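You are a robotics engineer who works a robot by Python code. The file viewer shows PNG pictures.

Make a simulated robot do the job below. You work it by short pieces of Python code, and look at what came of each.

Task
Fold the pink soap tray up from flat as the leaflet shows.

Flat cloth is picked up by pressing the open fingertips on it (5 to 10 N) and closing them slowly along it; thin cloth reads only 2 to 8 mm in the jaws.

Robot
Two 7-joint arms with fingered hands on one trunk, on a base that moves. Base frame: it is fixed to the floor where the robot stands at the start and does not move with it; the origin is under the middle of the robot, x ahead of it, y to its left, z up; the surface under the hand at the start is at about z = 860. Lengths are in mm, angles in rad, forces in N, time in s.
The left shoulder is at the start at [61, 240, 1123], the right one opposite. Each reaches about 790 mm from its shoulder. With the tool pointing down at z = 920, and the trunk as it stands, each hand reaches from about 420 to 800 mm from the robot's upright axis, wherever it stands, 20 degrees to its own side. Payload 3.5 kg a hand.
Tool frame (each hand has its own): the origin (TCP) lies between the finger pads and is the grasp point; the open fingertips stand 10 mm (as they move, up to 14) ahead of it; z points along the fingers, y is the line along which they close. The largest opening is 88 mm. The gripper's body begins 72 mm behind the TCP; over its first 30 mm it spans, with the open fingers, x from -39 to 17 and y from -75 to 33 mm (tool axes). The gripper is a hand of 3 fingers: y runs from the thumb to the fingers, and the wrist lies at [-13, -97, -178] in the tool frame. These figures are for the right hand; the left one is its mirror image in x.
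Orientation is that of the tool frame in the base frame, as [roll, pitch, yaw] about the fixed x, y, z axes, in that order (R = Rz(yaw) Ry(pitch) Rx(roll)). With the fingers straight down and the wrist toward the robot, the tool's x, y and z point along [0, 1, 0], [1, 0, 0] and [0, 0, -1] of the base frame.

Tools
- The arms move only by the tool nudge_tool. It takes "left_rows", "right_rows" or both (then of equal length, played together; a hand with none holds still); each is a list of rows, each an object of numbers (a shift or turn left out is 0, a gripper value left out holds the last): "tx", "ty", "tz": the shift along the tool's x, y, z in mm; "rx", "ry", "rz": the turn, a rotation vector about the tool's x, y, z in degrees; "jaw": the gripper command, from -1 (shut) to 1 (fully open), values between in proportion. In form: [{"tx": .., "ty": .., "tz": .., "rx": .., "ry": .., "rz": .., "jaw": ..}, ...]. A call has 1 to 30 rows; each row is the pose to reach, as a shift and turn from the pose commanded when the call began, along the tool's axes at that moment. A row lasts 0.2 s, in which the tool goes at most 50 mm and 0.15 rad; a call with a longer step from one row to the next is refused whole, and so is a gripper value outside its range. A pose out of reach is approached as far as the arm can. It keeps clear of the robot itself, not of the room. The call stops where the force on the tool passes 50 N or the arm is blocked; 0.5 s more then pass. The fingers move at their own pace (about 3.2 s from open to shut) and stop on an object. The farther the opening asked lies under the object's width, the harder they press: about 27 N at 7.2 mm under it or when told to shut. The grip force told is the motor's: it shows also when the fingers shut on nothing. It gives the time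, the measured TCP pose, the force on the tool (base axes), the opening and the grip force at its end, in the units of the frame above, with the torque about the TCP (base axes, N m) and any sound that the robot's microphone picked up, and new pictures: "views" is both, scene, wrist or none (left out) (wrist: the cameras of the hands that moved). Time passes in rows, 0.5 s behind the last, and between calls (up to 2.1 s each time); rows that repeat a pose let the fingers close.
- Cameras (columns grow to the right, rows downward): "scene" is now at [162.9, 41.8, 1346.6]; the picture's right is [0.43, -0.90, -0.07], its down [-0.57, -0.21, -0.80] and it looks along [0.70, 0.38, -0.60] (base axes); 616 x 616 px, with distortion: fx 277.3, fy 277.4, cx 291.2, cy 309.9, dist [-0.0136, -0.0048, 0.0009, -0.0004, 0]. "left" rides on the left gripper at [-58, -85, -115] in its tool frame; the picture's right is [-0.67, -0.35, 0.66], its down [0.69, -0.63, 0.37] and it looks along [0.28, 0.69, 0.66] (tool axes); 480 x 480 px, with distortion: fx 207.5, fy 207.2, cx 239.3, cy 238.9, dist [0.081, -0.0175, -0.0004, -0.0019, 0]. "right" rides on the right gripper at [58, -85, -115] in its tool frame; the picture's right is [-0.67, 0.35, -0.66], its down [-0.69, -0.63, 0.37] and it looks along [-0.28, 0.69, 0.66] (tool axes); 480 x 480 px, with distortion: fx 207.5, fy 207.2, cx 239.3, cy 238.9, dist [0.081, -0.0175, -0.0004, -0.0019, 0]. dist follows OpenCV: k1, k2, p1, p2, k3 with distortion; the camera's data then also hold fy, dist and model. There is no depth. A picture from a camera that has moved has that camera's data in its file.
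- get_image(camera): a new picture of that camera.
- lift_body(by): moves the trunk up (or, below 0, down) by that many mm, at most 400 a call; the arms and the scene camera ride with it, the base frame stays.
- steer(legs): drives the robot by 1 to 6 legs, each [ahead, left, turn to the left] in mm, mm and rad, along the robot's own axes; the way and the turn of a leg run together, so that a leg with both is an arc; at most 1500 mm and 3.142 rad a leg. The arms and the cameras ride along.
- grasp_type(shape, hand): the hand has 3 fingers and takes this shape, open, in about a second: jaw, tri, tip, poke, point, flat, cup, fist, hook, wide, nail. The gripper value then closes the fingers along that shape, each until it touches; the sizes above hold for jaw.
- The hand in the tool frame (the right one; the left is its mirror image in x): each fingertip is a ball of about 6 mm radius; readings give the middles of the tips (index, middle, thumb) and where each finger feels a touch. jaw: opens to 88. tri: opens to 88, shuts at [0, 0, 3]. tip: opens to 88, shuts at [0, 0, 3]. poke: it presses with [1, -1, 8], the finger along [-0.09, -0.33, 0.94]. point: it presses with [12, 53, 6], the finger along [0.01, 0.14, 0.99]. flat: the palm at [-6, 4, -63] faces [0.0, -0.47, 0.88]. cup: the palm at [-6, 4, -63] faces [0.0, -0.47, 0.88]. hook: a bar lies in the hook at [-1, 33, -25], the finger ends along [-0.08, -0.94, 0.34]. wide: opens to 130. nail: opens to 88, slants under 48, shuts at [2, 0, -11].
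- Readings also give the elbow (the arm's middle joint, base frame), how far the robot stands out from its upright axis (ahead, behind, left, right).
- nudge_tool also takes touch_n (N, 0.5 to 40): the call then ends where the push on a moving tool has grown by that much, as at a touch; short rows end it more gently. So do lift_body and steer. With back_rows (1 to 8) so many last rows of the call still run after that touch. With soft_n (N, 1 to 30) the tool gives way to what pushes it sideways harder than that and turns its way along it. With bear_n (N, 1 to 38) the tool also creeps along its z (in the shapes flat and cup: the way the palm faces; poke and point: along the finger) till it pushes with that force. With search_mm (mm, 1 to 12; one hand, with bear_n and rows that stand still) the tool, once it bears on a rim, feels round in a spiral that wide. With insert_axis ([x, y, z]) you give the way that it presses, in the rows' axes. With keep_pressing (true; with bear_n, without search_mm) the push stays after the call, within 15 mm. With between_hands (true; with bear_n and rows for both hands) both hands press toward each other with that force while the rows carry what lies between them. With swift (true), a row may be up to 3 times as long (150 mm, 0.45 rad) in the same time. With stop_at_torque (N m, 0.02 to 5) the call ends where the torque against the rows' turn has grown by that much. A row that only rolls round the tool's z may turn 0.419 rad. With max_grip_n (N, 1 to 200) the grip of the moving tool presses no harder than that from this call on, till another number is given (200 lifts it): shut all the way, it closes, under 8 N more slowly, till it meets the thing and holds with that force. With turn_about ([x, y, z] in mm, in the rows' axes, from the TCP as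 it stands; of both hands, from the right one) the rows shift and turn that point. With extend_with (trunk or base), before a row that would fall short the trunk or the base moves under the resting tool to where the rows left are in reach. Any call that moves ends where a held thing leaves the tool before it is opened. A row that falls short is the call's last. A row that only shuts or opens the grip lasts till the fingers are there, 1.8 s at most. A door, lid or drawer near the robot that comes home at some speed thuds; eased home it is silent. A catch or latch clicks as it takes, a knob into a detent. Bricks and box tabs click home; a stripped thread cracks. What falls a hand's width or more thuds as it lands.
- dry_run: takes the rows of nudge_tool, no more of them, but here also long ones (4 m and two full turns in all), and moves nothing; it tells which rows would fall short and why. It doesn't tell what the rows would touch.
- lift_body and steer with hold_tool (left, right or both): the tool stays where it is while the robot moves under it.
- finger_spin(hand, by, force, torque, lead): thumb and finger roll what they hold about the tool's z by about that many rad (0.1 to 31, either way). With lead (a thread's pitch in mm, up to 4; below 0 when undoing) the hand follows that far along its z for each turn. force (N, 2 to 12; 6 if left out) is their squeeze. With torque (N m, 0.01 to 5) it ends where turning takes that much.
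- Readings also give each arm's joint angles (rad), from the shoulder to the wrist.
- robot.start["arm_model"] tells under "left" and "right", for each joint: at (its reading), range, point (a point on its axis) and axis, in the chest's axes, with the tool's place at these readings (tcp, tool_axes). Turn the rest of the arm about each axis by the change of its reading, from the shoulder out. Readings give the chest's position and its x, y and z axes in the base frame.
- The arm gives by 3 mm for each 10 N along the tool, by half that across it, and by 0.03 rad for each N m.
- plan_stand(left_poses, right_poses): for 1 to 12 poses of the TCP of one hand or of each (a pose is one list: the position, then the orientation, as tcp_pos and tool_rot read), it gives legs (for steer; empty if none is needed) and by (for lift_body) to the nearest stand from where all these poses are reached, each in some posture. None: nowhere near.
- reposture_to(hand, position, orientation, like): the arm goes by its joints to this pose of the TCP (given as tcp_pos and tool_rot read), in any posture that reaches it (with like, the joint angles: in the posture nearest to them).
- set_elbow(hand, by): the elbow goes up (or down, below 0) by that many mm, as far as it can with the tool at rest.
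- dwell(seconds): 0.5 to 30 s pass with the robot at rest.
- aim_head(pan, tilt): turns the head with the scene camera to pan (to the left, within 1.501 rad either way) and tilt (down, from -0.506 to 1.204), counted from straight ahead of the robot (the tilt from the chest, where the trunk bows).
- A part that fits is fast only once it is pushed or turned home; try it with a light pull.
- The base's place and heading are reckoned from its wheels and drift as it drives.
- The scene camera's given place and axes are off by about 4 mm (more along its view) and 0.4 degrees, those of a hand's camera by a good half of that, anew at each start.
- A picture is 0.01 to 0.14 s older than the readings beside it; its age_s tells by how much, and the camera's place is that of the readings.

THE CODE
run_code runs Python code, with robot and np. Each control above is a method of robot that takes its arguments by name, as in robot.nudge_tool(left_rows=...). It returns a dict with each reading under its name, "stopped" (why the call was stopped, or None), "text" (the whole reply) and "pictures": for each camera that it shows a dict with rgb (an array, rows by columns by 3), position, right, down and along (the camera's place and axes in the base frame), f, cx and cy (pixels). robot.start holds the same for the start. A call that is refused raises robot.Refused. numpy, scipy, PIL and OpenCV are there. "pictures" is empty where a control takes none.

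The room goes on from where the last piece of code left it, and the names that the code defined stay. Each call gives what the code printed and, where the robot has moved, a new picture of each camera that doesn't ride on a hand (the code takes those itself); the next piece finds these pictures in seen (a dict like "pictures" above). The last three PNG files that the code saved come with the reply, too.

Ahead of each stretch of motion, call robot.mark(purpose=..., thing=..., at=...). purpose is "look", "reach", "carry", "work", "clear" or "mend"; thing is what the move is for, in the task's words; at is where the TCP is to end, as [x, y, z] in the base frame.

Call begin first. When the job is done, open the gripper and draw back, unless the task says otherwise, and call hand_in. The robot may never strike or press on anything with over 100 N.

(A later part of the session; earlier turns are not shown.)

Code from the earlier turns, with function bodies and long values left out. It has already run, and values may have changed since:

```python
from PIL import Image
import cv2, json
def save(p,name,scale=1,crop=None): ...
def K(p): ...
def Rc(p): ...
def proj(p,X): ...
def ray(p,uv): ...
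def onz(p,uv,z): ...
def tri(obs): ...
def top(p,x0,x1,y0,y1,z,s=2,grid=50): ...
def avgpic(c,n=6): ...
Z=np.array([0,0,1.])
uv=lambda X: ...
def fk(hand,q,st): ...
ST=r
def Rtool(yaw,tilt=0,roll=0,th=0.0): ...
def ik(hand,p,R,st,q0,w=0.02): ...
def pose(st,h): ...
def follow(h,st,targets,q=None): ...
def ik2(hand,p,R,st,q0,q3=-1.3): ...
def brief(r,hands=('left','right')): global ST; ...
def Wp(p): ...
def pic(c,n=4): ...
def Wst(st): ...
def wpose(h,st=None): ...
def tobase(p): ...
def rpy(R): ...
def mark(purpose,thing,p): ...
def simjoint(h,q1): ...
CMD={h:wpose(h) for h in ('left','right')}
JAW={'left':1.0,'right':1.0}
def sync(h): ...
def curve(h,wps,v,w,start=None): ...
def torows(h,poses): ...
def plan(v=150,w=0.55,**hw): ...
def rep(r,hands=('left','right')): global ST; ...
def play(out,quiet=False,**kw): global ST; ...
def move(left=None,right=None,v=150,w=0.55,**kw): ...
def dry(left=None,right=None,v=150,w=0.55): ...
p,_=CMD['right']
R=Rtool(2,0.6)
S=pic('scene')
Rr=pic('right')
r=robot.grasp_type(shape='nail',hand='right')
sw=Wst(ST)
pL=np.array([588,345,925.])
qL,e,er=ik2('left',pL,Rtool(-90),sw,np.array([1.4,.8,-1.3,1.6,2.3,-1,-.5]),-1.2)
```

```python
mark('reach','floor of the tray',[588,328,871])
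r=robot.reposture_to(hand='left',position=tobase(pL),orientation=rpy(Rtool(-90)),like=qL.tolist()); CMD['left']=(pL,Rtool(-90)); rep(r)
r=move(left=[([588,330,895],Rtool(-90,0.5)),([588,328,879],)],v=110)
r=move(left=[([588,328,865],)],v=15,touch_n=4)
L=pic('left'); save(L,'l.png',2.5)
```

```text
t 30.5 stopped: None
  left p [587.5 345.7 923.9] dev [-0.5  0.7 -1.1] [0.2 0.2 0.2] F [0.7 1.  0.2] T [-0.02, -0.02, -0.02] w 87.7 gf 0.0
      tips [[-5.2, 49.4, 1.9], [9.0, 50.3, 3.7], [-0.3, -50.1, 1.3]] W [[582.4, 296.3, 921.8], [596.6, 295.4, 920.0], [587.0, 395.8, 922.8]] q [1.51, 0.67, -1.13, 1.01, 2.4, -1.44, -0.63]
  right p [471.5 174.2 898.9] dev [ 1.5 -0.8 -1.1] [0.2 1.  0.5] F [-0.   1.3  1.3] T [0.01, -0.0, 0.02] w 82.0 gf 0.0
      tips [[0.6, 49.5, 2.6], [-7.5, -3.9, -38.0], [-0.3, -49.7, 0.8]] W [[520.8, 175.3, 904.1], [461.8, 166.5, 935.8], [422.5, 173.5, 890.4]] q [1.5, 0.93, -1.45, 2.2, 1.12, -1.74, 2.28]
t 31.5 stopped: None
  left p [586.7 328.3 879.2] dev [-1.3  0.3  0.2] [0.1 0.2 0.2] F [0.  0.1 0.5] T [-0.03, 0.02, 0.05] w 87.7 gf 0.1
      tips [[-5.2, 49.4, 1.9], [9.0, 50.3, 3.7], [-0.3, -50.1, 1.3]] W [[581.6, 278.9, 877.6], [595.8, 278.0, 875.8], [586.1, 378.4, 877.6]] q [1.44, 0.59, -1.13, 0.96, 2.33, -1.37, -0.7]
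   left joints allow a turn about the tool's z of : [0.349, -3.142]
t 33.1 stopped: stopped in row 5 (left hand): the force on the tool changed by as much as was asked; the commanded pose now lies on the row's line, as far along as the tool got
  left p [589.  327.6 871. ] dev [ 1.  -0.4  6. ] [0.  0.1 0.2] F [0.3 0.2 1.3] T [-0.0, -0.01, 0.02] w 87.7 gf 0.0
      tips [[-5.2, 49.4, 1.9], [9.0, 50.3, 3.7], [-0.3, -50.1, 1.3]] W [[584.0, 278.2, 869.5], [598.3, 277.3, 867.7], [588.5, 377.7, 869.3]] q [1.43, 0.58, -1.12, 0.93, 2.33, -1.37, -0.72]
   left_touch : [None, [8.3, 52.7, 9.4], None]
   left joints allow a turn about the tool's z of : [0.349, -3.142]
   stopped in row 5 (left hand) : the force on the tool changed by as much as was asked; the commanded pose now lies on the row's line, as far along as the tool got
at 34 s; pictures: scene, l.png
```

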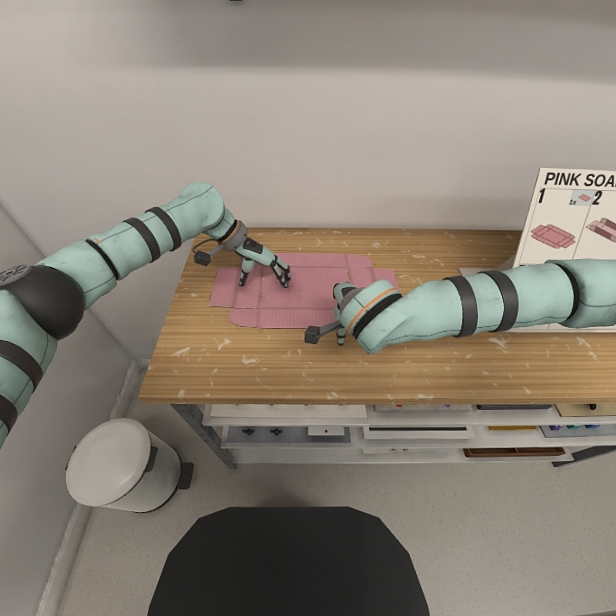

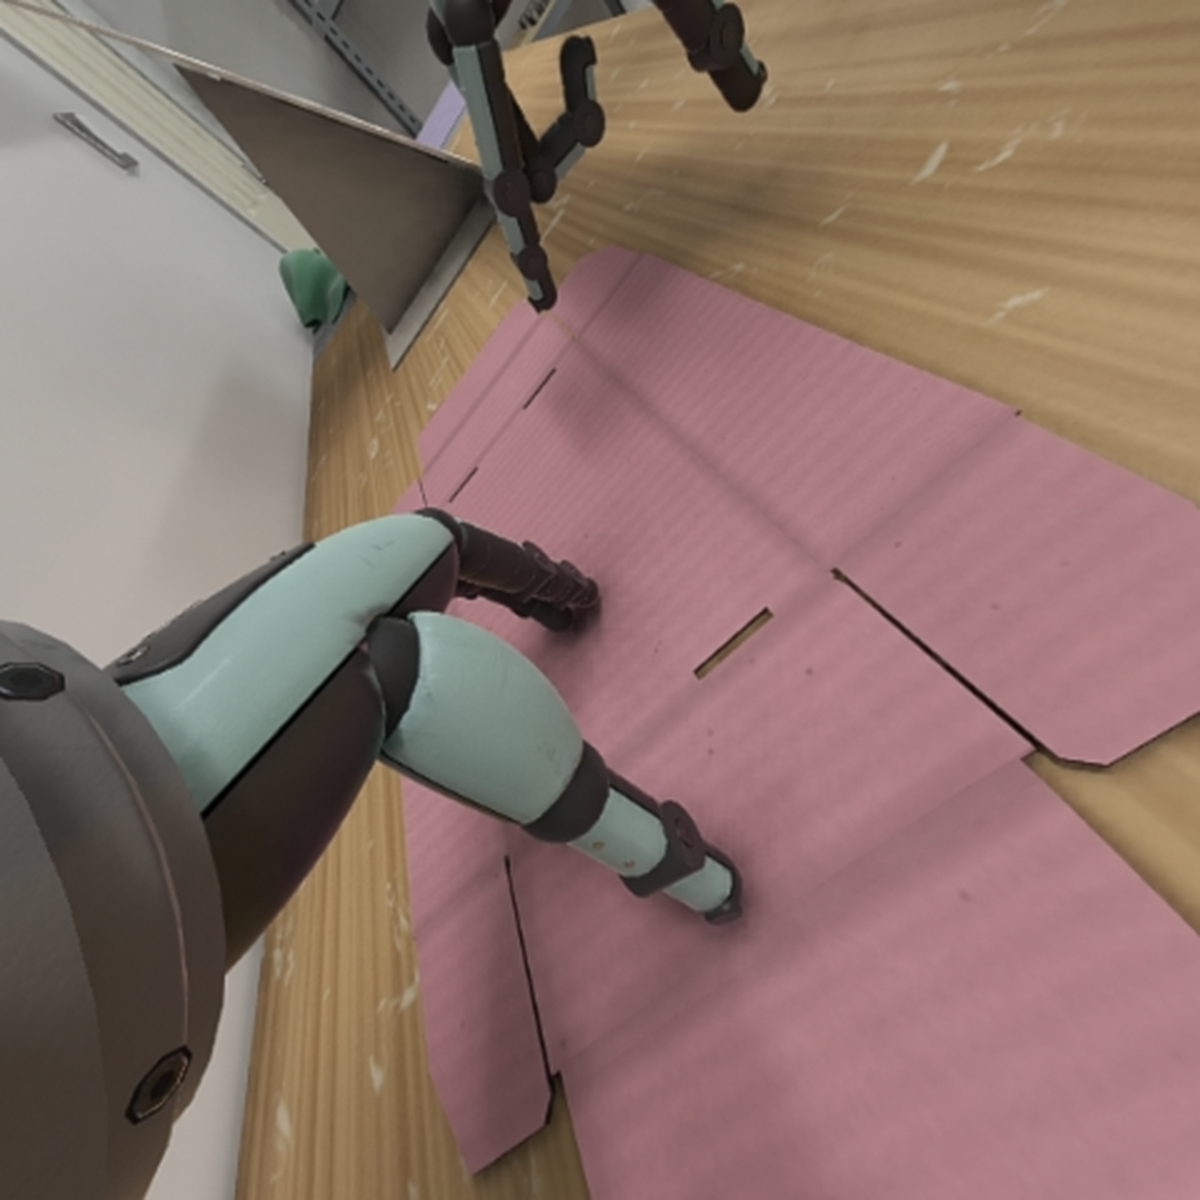

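```python
def virt(p,at,fov=40,n=900,m=None):
    m=m or n
    o=np.array(p['position']); a=np.array(at,float)-o; a/=np.linalg.norm(a); rt=np.cross(a,Z); rt/=np.linalg.norm(rt); dn=np.cross(a,rt)
    f=n/2/np.tan(np.radians(fov/2)); jj,ii=np.meshgrid(np.arange(n),np.arange(m))
    D=a+((jj.ravel()-n/2)/f)[:,None]*rt+((ii.ravel()-m/2)/f)[:,None]*dn
    uvv=proj(p,o+200*D).astype(np.float32)
    im=cv2.remap(np.array(p['rgb']).astype(np.uint8),uvv[:,0].reshape(m,n),uvv[:,1].reshape(m,n),cv2.INTER_CUBIC)
    return dict(rgb=im,position=o,right=rt,down=dn,along=a,f=f,fy=f,cx=n/2,cy=m/2,dist=np.zeros(5))
def press(h,f,n=3,**kw):
    r=robot.nudge_tool(**{h+'_rows':[{}]*n},bear_n=f,keep_pressing=True,**kw); rep(r,(h,)); sync(h); return r
mark('work','hold the floor of the tray down',[588,328,870])
press('left',12)
mark('reach','near long wall of the tray',[480,175,880])
r=move(right=[([478,175,885],Rtool(0,10),-0.1)],v=100)
L=pic('left'); Vv=virt(L,[480,175,900],40); save(Vv,'l.png')
Rr=pic('right'); save(Rr,'r.png',2)
```

```text
t 34.4 stopped: None
  left p [588.1 327.4 870.2] dev [-1.  -0.2 -0.8] [-0.7 -0.2  0.1] F [-0.9  2.1 11.6] T [-0.48, -0.1, 0.01] w 87.2 gf 0.1
      tips [[-5.2, 49.4, 1.9], [9.0, 50.3, 3.7], [-0.3, -50.1, 1.3]] W [[583.2, 277.9, 869.3], [597.4, 277.1, 867.6], [587.5, 377.5, 867.9]] q [1.42, 0.57, -1.11, 0.92, 2.33, -1.36, -0.73]
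   left_mean force : [0.01, 1.34, 7.13]
   left_still pressing with : 12
   left_touch : [None, [8.1, 52.5, 9.9], [-0.1, -50.1, 7.4]]
   right_mean force : [-0.25, 0.36, 0.19]
   left joints allow a turn about the tool's z of : [0.349, -3.142]
t 37.4 stopped: None
  right p [478.9 173.5 884. ] dev [ 0.9 -1.5 -1. ] [0.2 1.  0.5] F [-0.2 -0.3 -0.2] T [0.0, -0.03, 0.05] w 40.8 gf 0.1
      tips [[-0.5, 25.5, -9.8], [-7.8, -3.9, -39.8], [-0.1, -27.1, -11.5]] W [[502.5, 173.2, 897.7], [468.9, 165.5, 922.7], [450.3, 173.1, 891.1]] q [1.47, 0.91, -1.46, 2.15, 1.07, -1.7, 2.25]
   left_still pressing with : 12
   left_touch : [None, [8.1, 52.3, 8.7], [-0.4, -49.6, 6.9]]
   right joints allow a turn about the tool's z of : [0.524, -1.047]
at 37 s; pictures: scene, l.png, r.png
```

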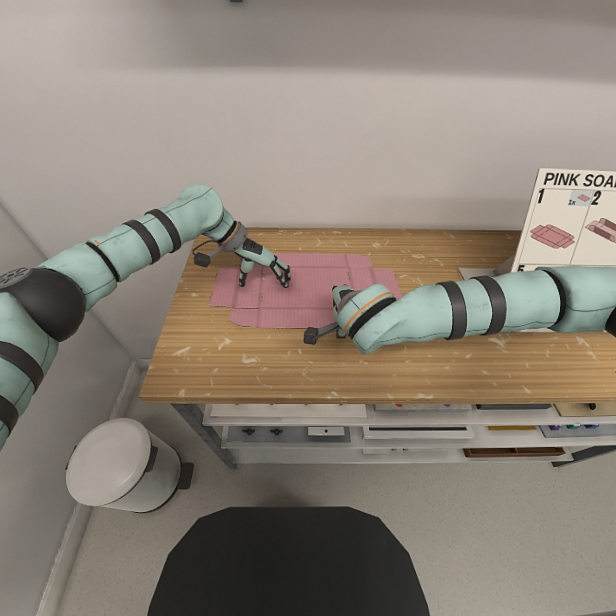

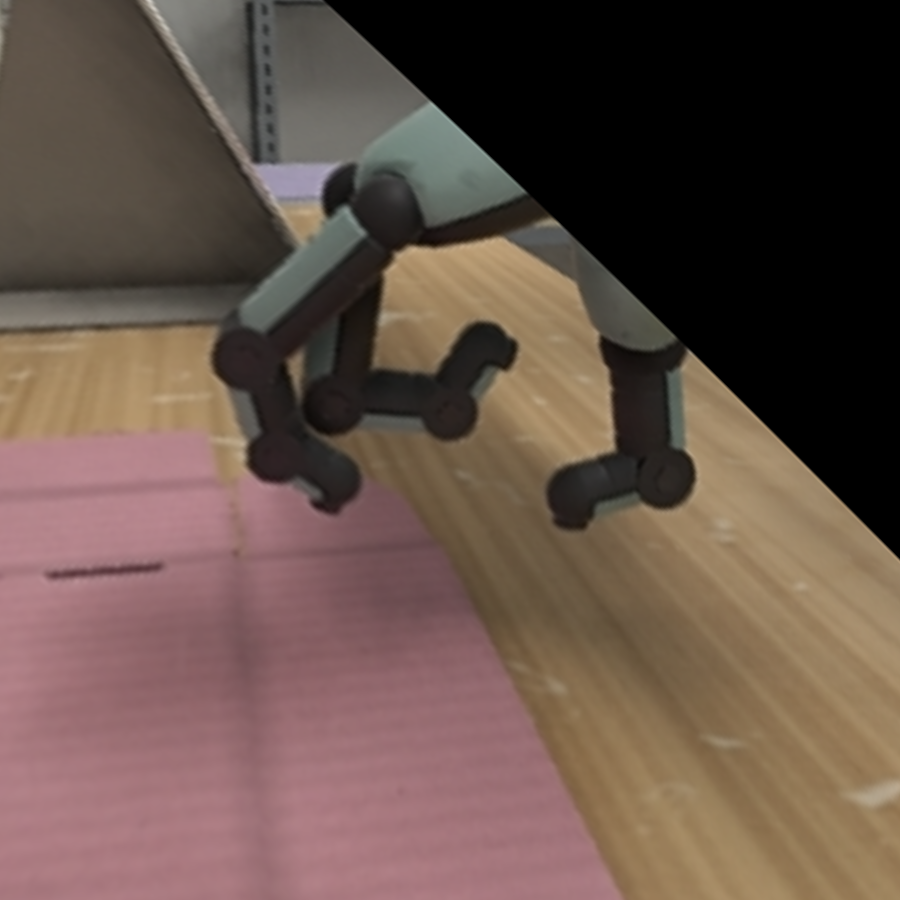

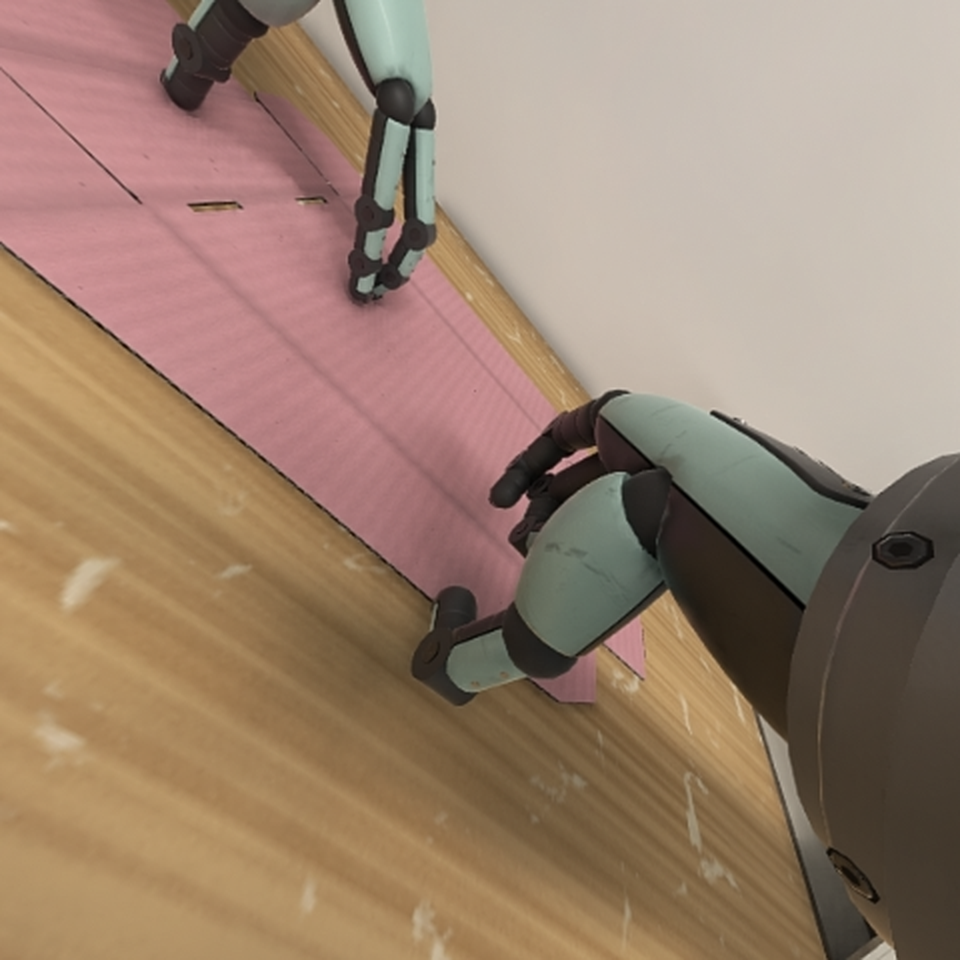

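```python
def side(p,v,u0,u1,z0,z1,s=10,grid=10):
    us=u1-np.arange(int((u1-u0)*s))/s; zs=z1-np.arange(int((z1-z0)*s))/s
    Zz,Uu=np.meshgrid(zs,us,indexing='ij')
    q=proj(p,np.c_[Uu.ravel(),np.full(Uu.size,v),Zz.ravel()]).astype(np.float32)
    im=cv2.remap(np.array(p['rgb']).astype(np.uint8),q[:,0].reshape(Uu.shape),q[:,1].reshape(Uu.shape),cv2.INTER_CUBIC)
    im=(255*(im/255.)**0.6).astype(np.uint8)
    for u in range(int(np.ceil(u0/grid)*grid),int(u1),grid):
        cv2.putText(im,str(u),(int((u1-u)*s)-12,12),0,0.4,(0,0,255),1)
        for z in range(int(np.ceil(z0/grid)*grid),int(z1),grid): cv2.circle(im,(int((u1-u)*s),int((z1-z)*s)),1,(0,0,255),-1); cv2.putText(im,str(z),(0,int((z1-z)*s)+4),0,0.4,(0,0,255),1)
    return im
L=pic('left',10)
Image.fromarray(side(L,173.1,415,540,870,965,11)).save('l.png')
Image.fromarray(top(L,440,720,0,470,861.5,3)).save('s.png')
Image.fromarray(top(Rr,440,720,0,470,861.5,3)).save('r.png')
```

```text
at 37 s; pictures: l.png, s.png, r.png
```

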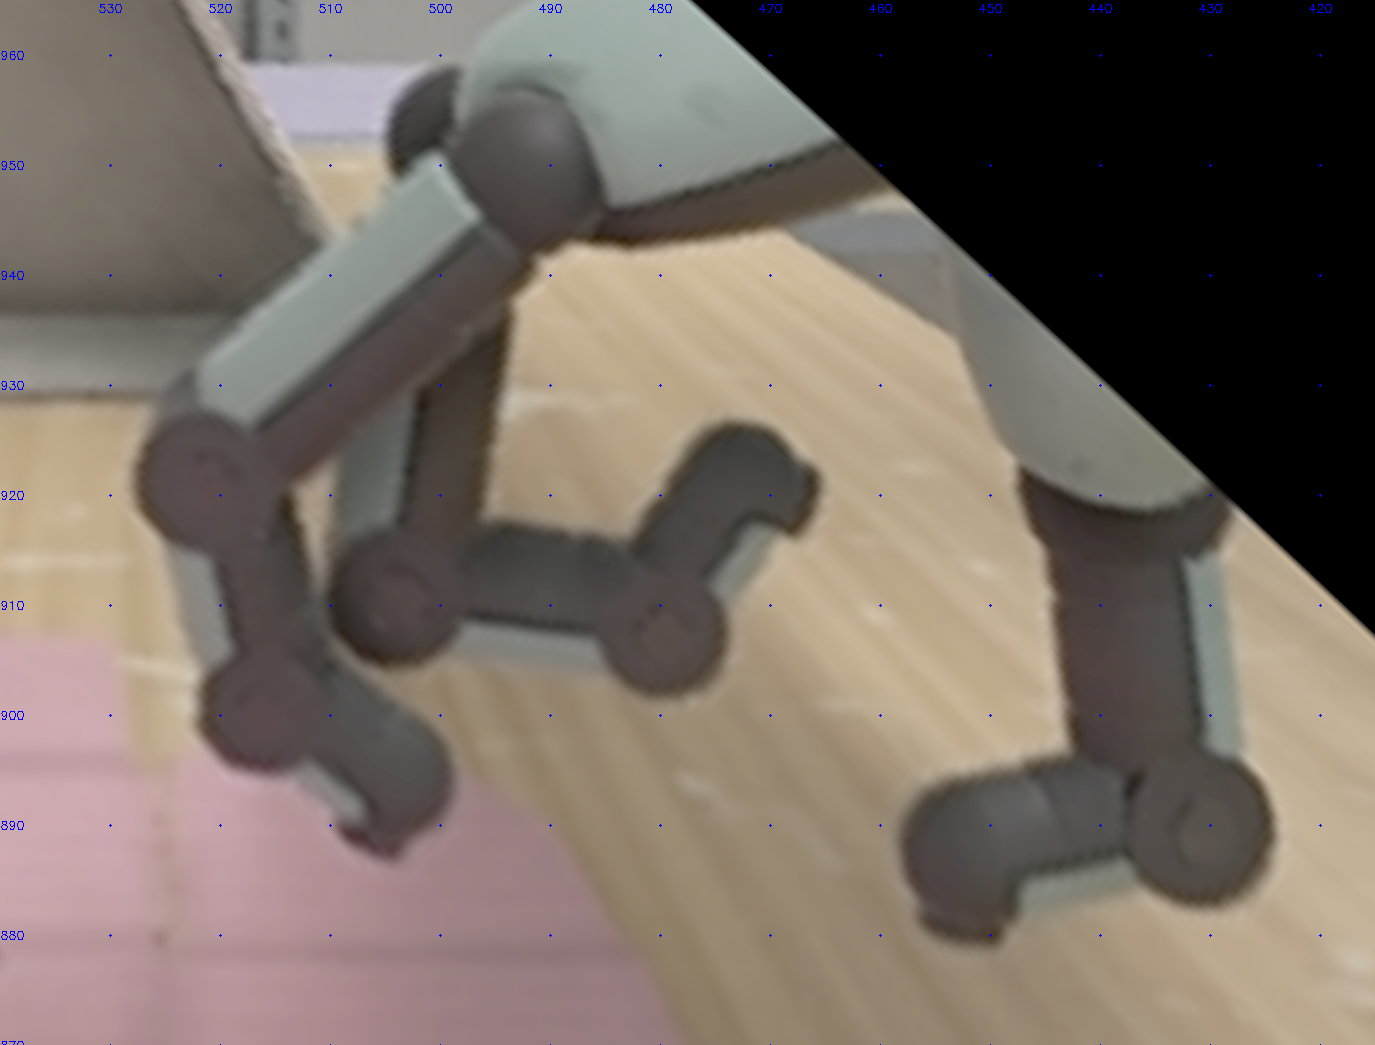

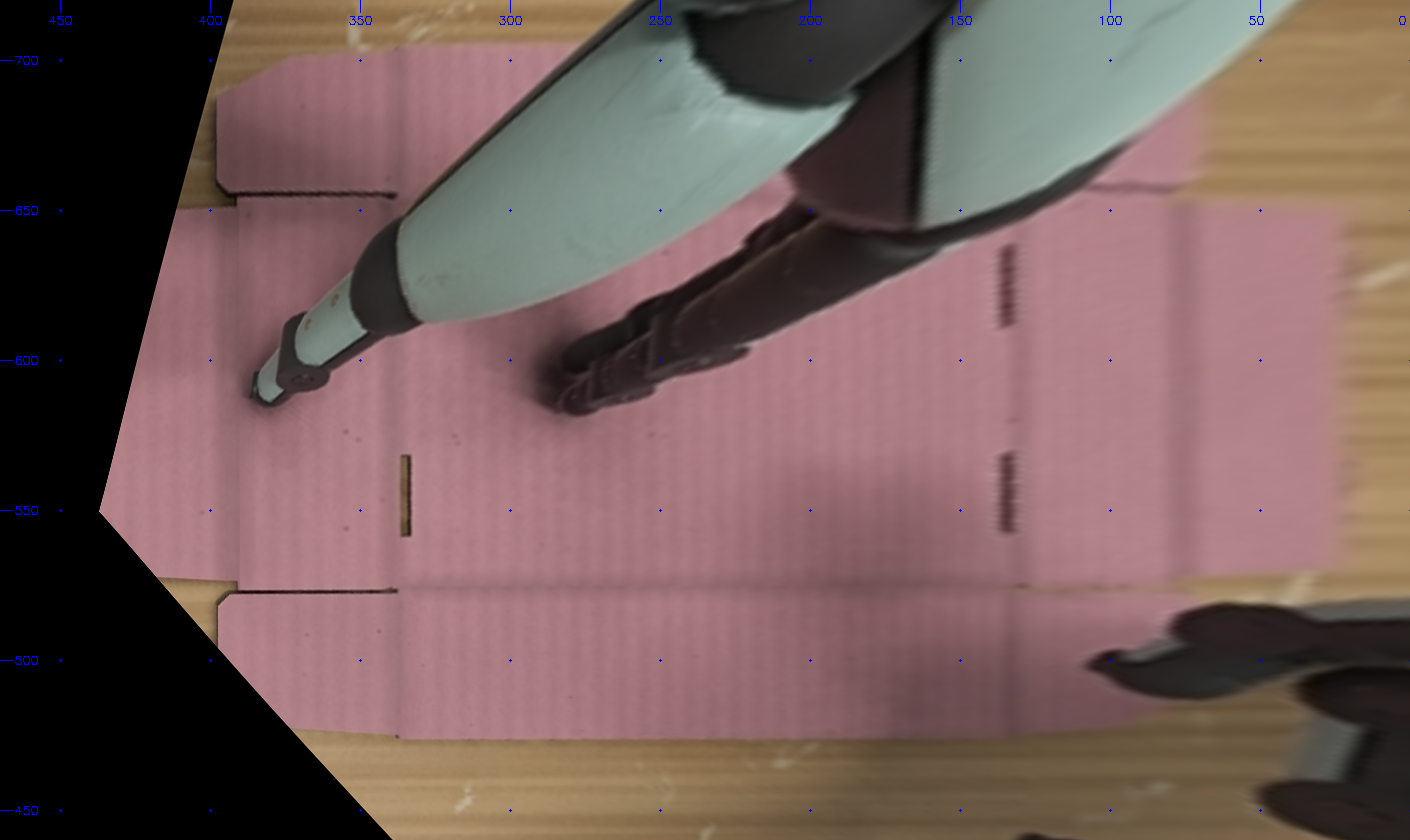

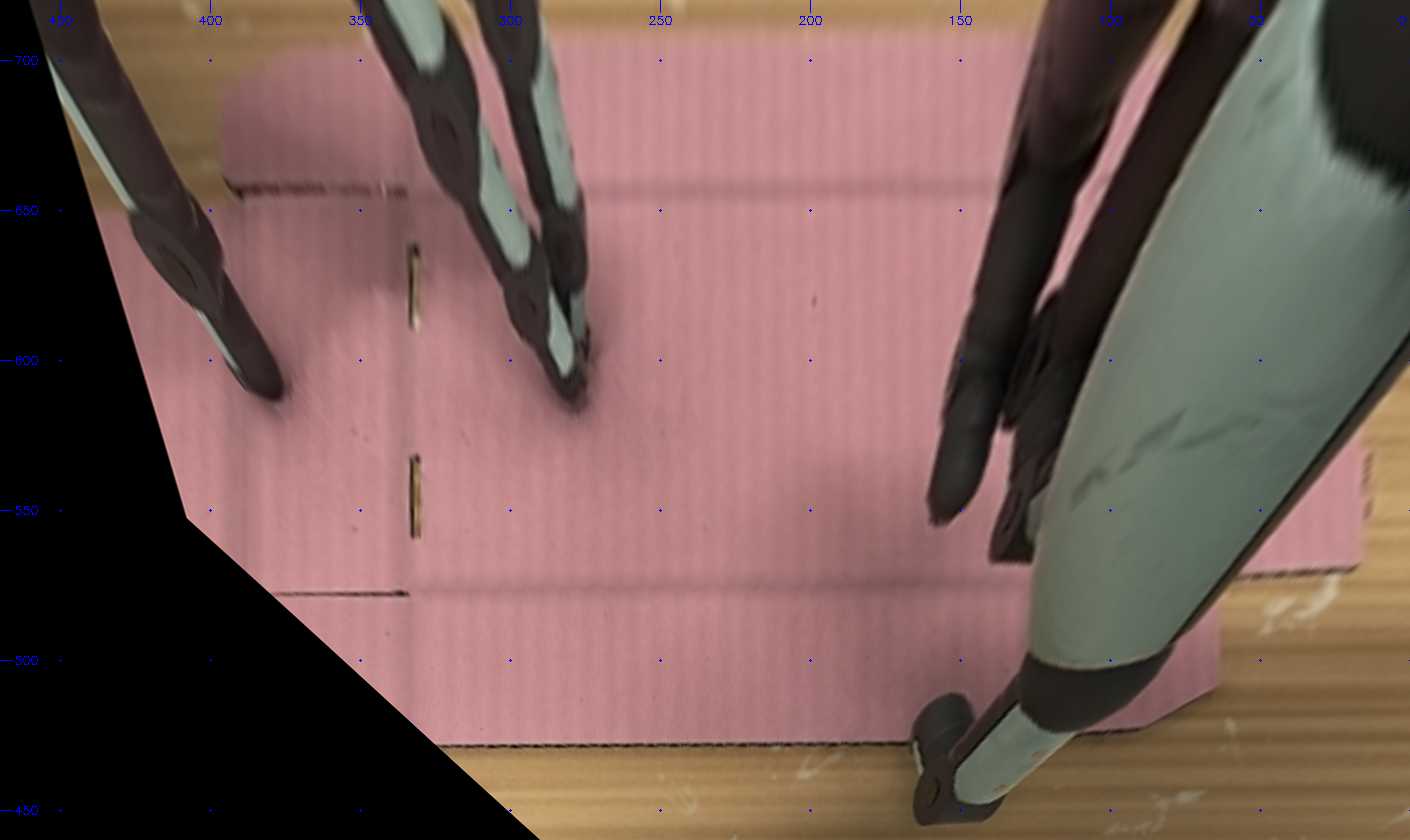

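```python
IDX,MID,THB=0,1,2
def tipoff(h,d): return np.array(ST[h+'_fingertips'][d],float)
def tipw(h,d):
    p,R=wpose(h); return p+R@tipoff(h,d)
def at(off,pos,R): return np.array(pos,float)-R@np.array(off,float)
sync('right'); R=Rtool(0,7); off=tipoff('right',THB)
mark('reach','near long wall of the tray',at(off,[468,178,867],R))
r=move(right=[(at(off,[461,178,874],R),R)],v=60,quiet=True)
r=move(right=[(at(off,[461,178,862],R),R)],v=12,touch_n=3)
L=pic('left'); Image.fromarray(side(L,178,415,540,845,940,10)).save('l.png')
```

```text
t 39.9 stopped: stopped in row 5 (right hand): the force on the tool changed by as much as was asked; the commanded pose now lies on the row's line, as far along as the tool got
  right p [489.8 179.9 857.4] dev [0.5 1.8 3.5] [ 0.1 -0.1  0.2] F [ 0.7 -0.7  0.2] T [0.01, -0.0, 0.01] w 40.8 gf 0.1
      tips [[-0.5, 25.5, -9.8], [-7.8, -3.9, -39.8], [1.7, -27.4, -12.4]] W [[513.9, 179.4, 870.3], [481.1, 172.0, 896.4], [461.1, 181.5, 866.3]] q [1.43, 0.86, -1.47, 2.05, 1.04, -1.64, 2.2]
   left_still pressing with : 12
   left_touch : [None, [8.1, 52.6, 8.1], [-3.1, -50.8, 6.8]]
   right_touch : [None, None, [-2.3, -30.0, -4.6]]
   right joints allow a turn about the tool's z of : [0.524, -1.047]
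   stopped in row 5 (right hand) : the force on the tool changed by as much as was asked; the commanded pose now lies on the row's line, as far along as the tool got
at 40 s; pictures: scene, l.png
```

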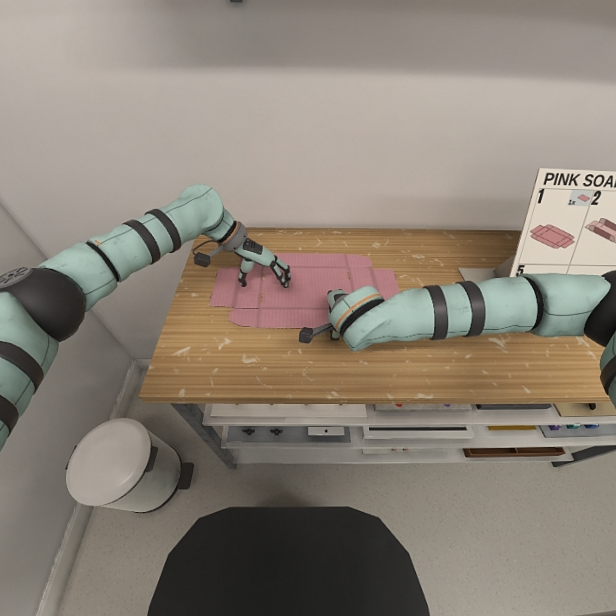

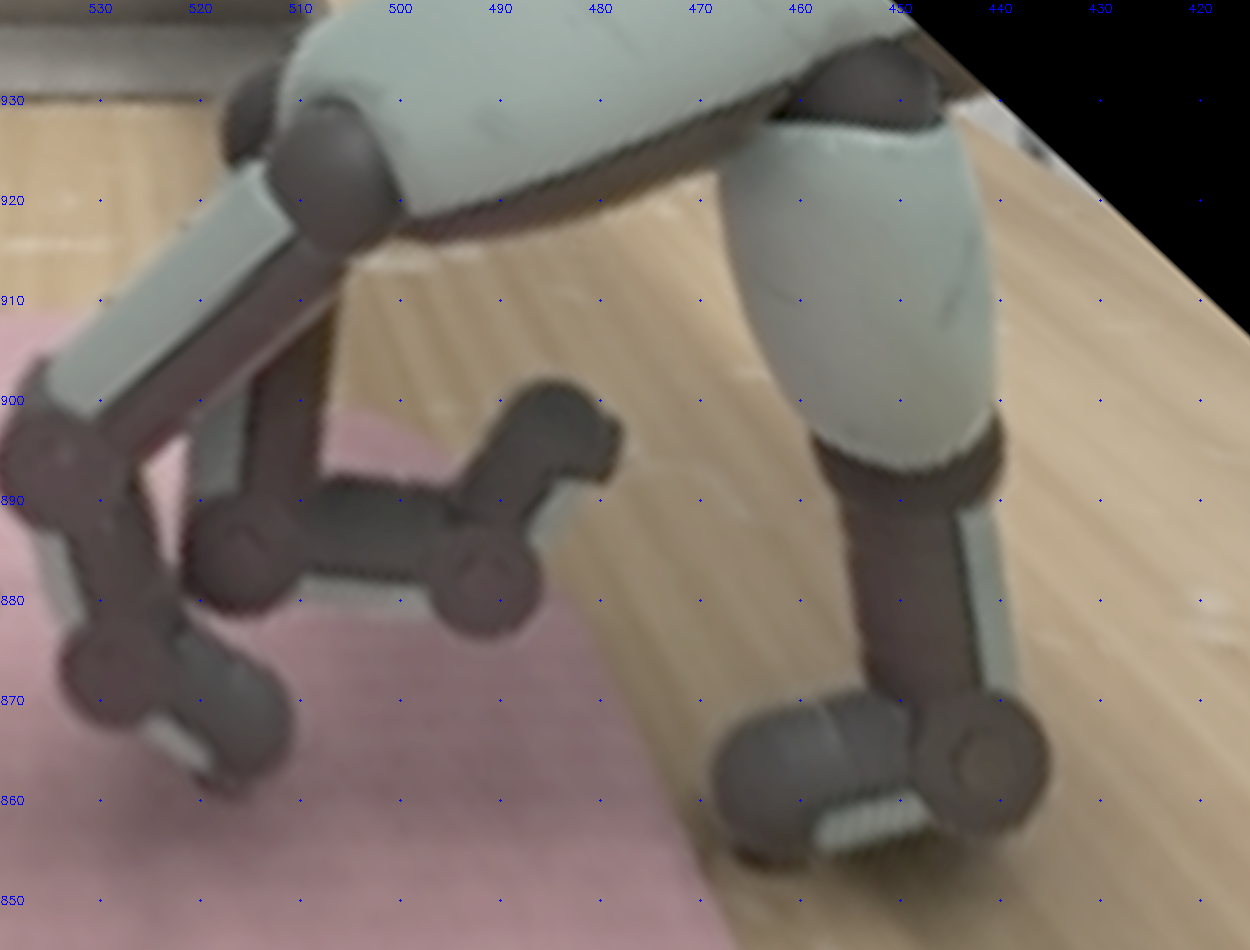

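```python
mark('work','near long wall of the tray',at(off,[550,180,900],R))
p,R=CMD['right']
r=move(right=[(p+[0.3,0,0],R,None,0.8),(p+[9.5,0,0],R)],v=12,bear_n=2.5)
L=pic('left'); Image.fromarray(side(L,180,415,540,845,940,10)).save('l.png')
Rr=pic('right'); save(virt(Rr,tipw('right',THB),30),'r.png')
```

```text
t 42.2 stopped: None
  right p [497.3 179.4 858.8] dev [-2.  -0.4  1.4] [-0.   0.1  0. ] F [-5.7 -1.6  4.4] T [-0.02, 0.11, 0.01] w 39.9 gf 0.2
      tips [[-0.5, 25.5, -9.8], [-7.8, -3.9, -39.8], [0.1, -28.1, -11.0]] W [[521.4, 179.0, 871.6], [488.6, 171.5, 897.8], [468.1, 179.4, 866.3]] q [1.43, 0.86, -1.47, 2.02, 1.04, -1.61, 2.16]
   left_still pressing with : 12
   left_touch : [None, [8.5, 53.0, 8.5], [-4.0, -51.3, 6.7]]
   right_touch : [None, None, [-2.7, -24.9, -4.7]]
   right joints allow a turn about the tool's z of : [0.698, -1.047]
at 44 s; pictures: scene, l.png, r.png
```

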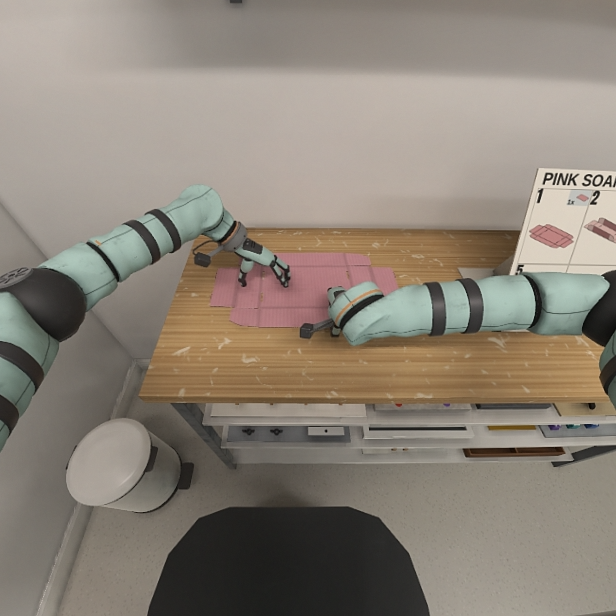

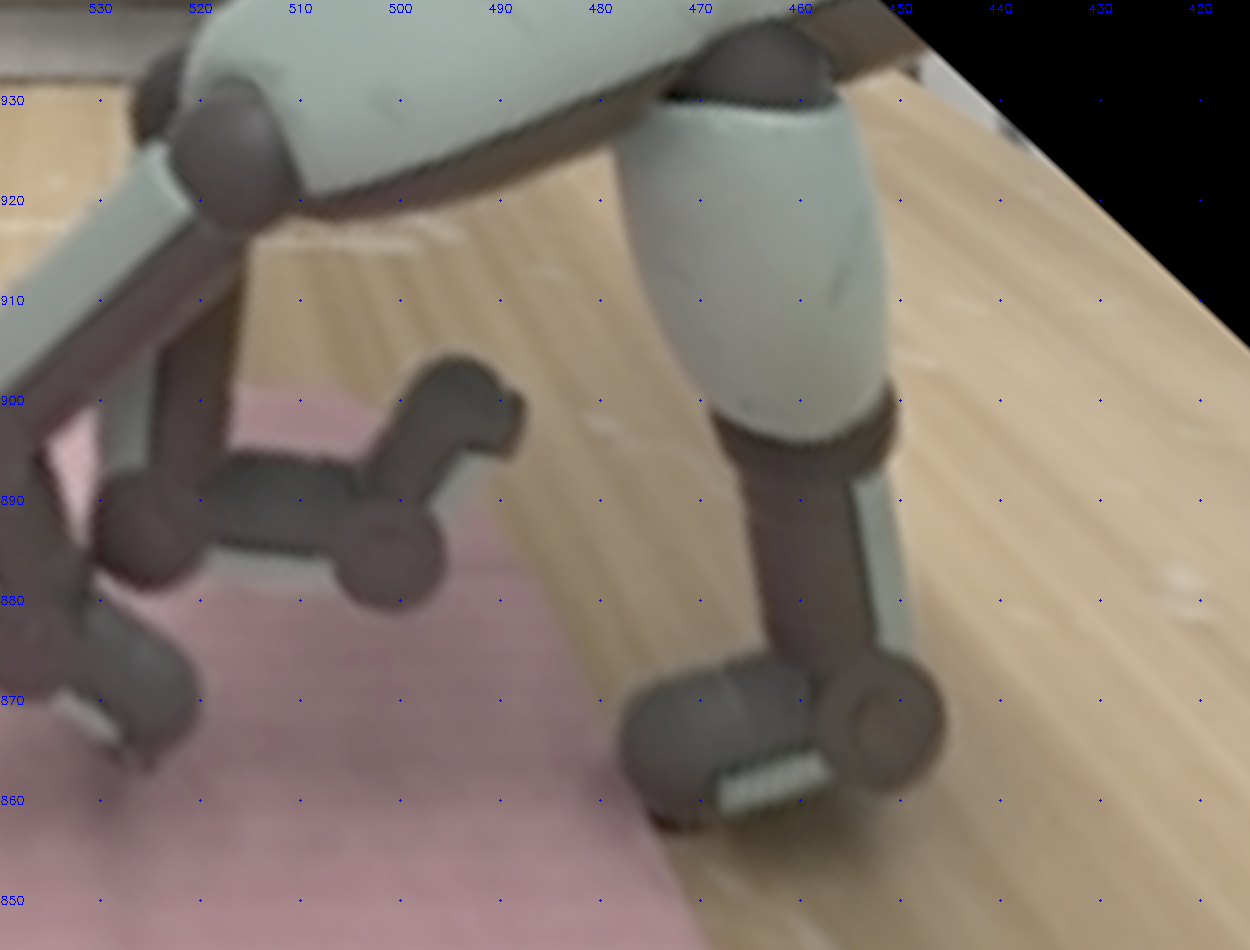

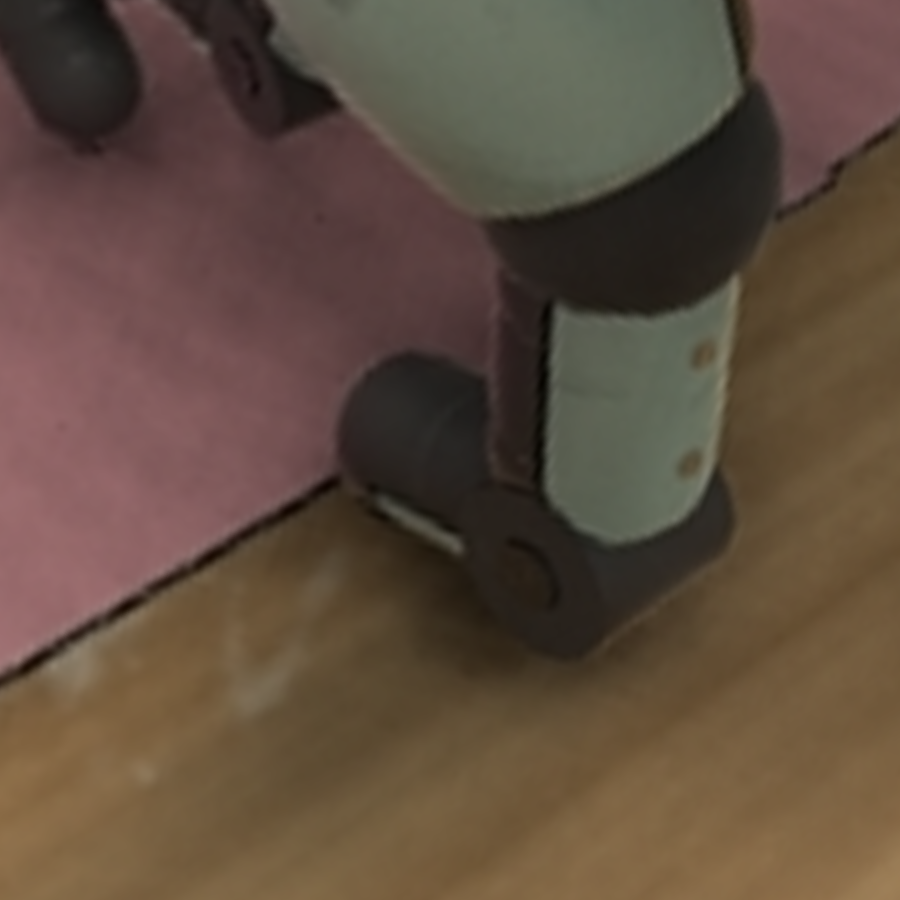

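```python
pA,RA=CMD['right']; pA=pA.copy()
def arcN(th,r=51.5,dr=0): 
    t=np.radians(th); return pA+np.array([r-(r-dr)*np.cos(t),0,(r-dr)*np.sin(t)])
r=move(right=[(arcN(t),RA) for t in (5,10,15,20,25)],v=20)
L=pic('left'); Image.fromarray(side(L,180,430,580,845,945,8)).save('l.png')
```

```text
t 47.1 stopped: None
  right p [503.5 179.1 879.9] dev [ 1.3 -0.4 -0.7] [ 0.  -0.1 -0.1] F [ 0.4 -0.8  0.5] T [-0.03, -0.04, -0.02] w 39.5 gf 0.1
      tips [[-0.5, 25.5, -9.8], [-7.8, -3.9, -39.8], [0.5, -26.2, -11.1]] W [[527.6, 178.6, 892.8], [494.7, 171.2, 918.9], [476.1, 179.5, 887.7]] q [1.47, 0.88, -1.44, 2.03, 1.09, -1.63, 2.15]
   left_still pressing with : 12
   left_touch : [None, [8.4, 52.6, 9.6], [-4.2, -51.0, 7.0]]
   right joints allow a turn about the tool's z of : [0.698, -1.047]
at 48 s; pictures: scene, l.png
```

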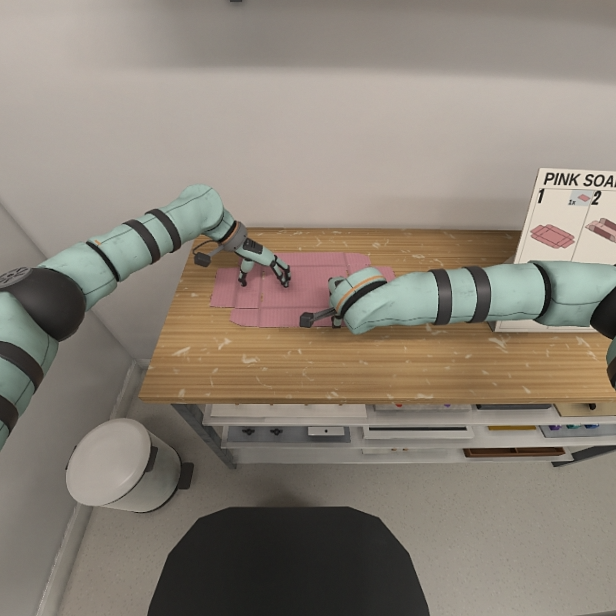

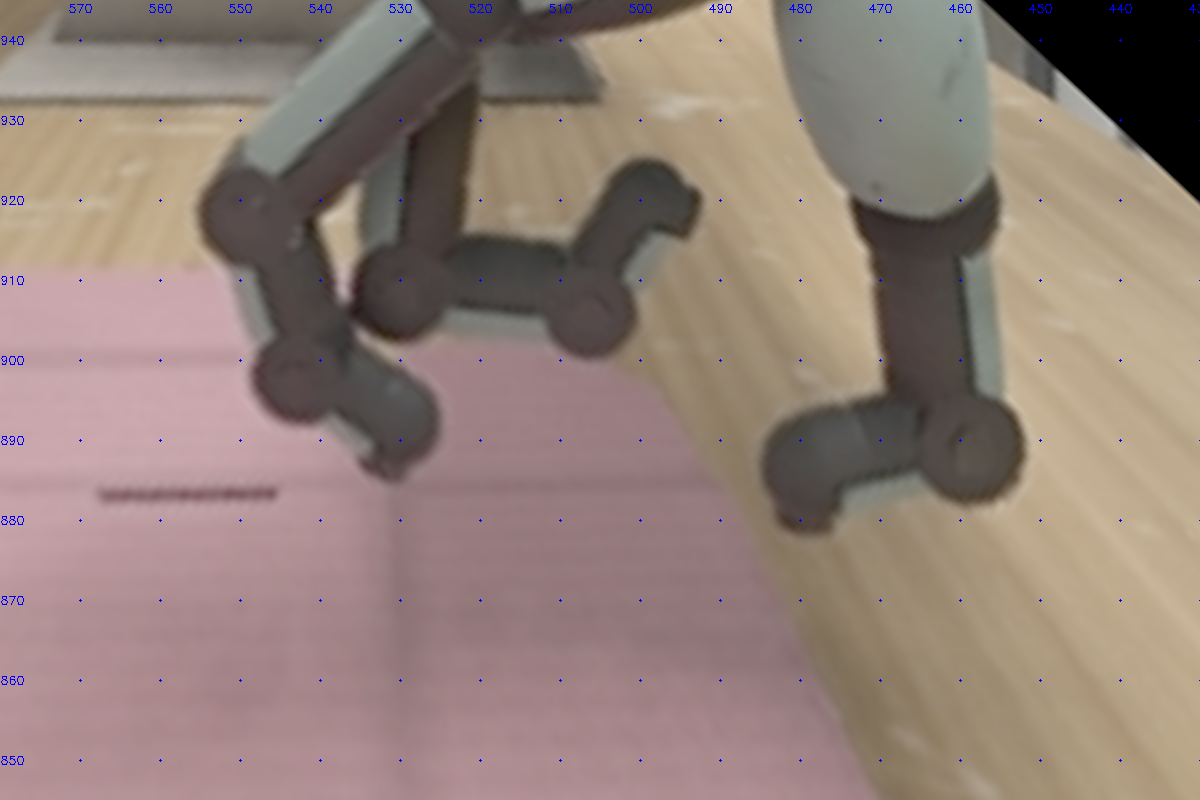

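```python
L=pic('left');Rr=pic('right');S=pic('scene')
Image.fromarray(top(L,440,720,0,470,861.5,3)).save('l.png')
Image.fromarray(top(Rr,440,720,0,470,861.5,3)).save('r.png')
save(virt(Rr,[473,230,860],50,1000,700),'s.png')
```

```text
at 51 s; pictures: l.png, r.png, s.png
```

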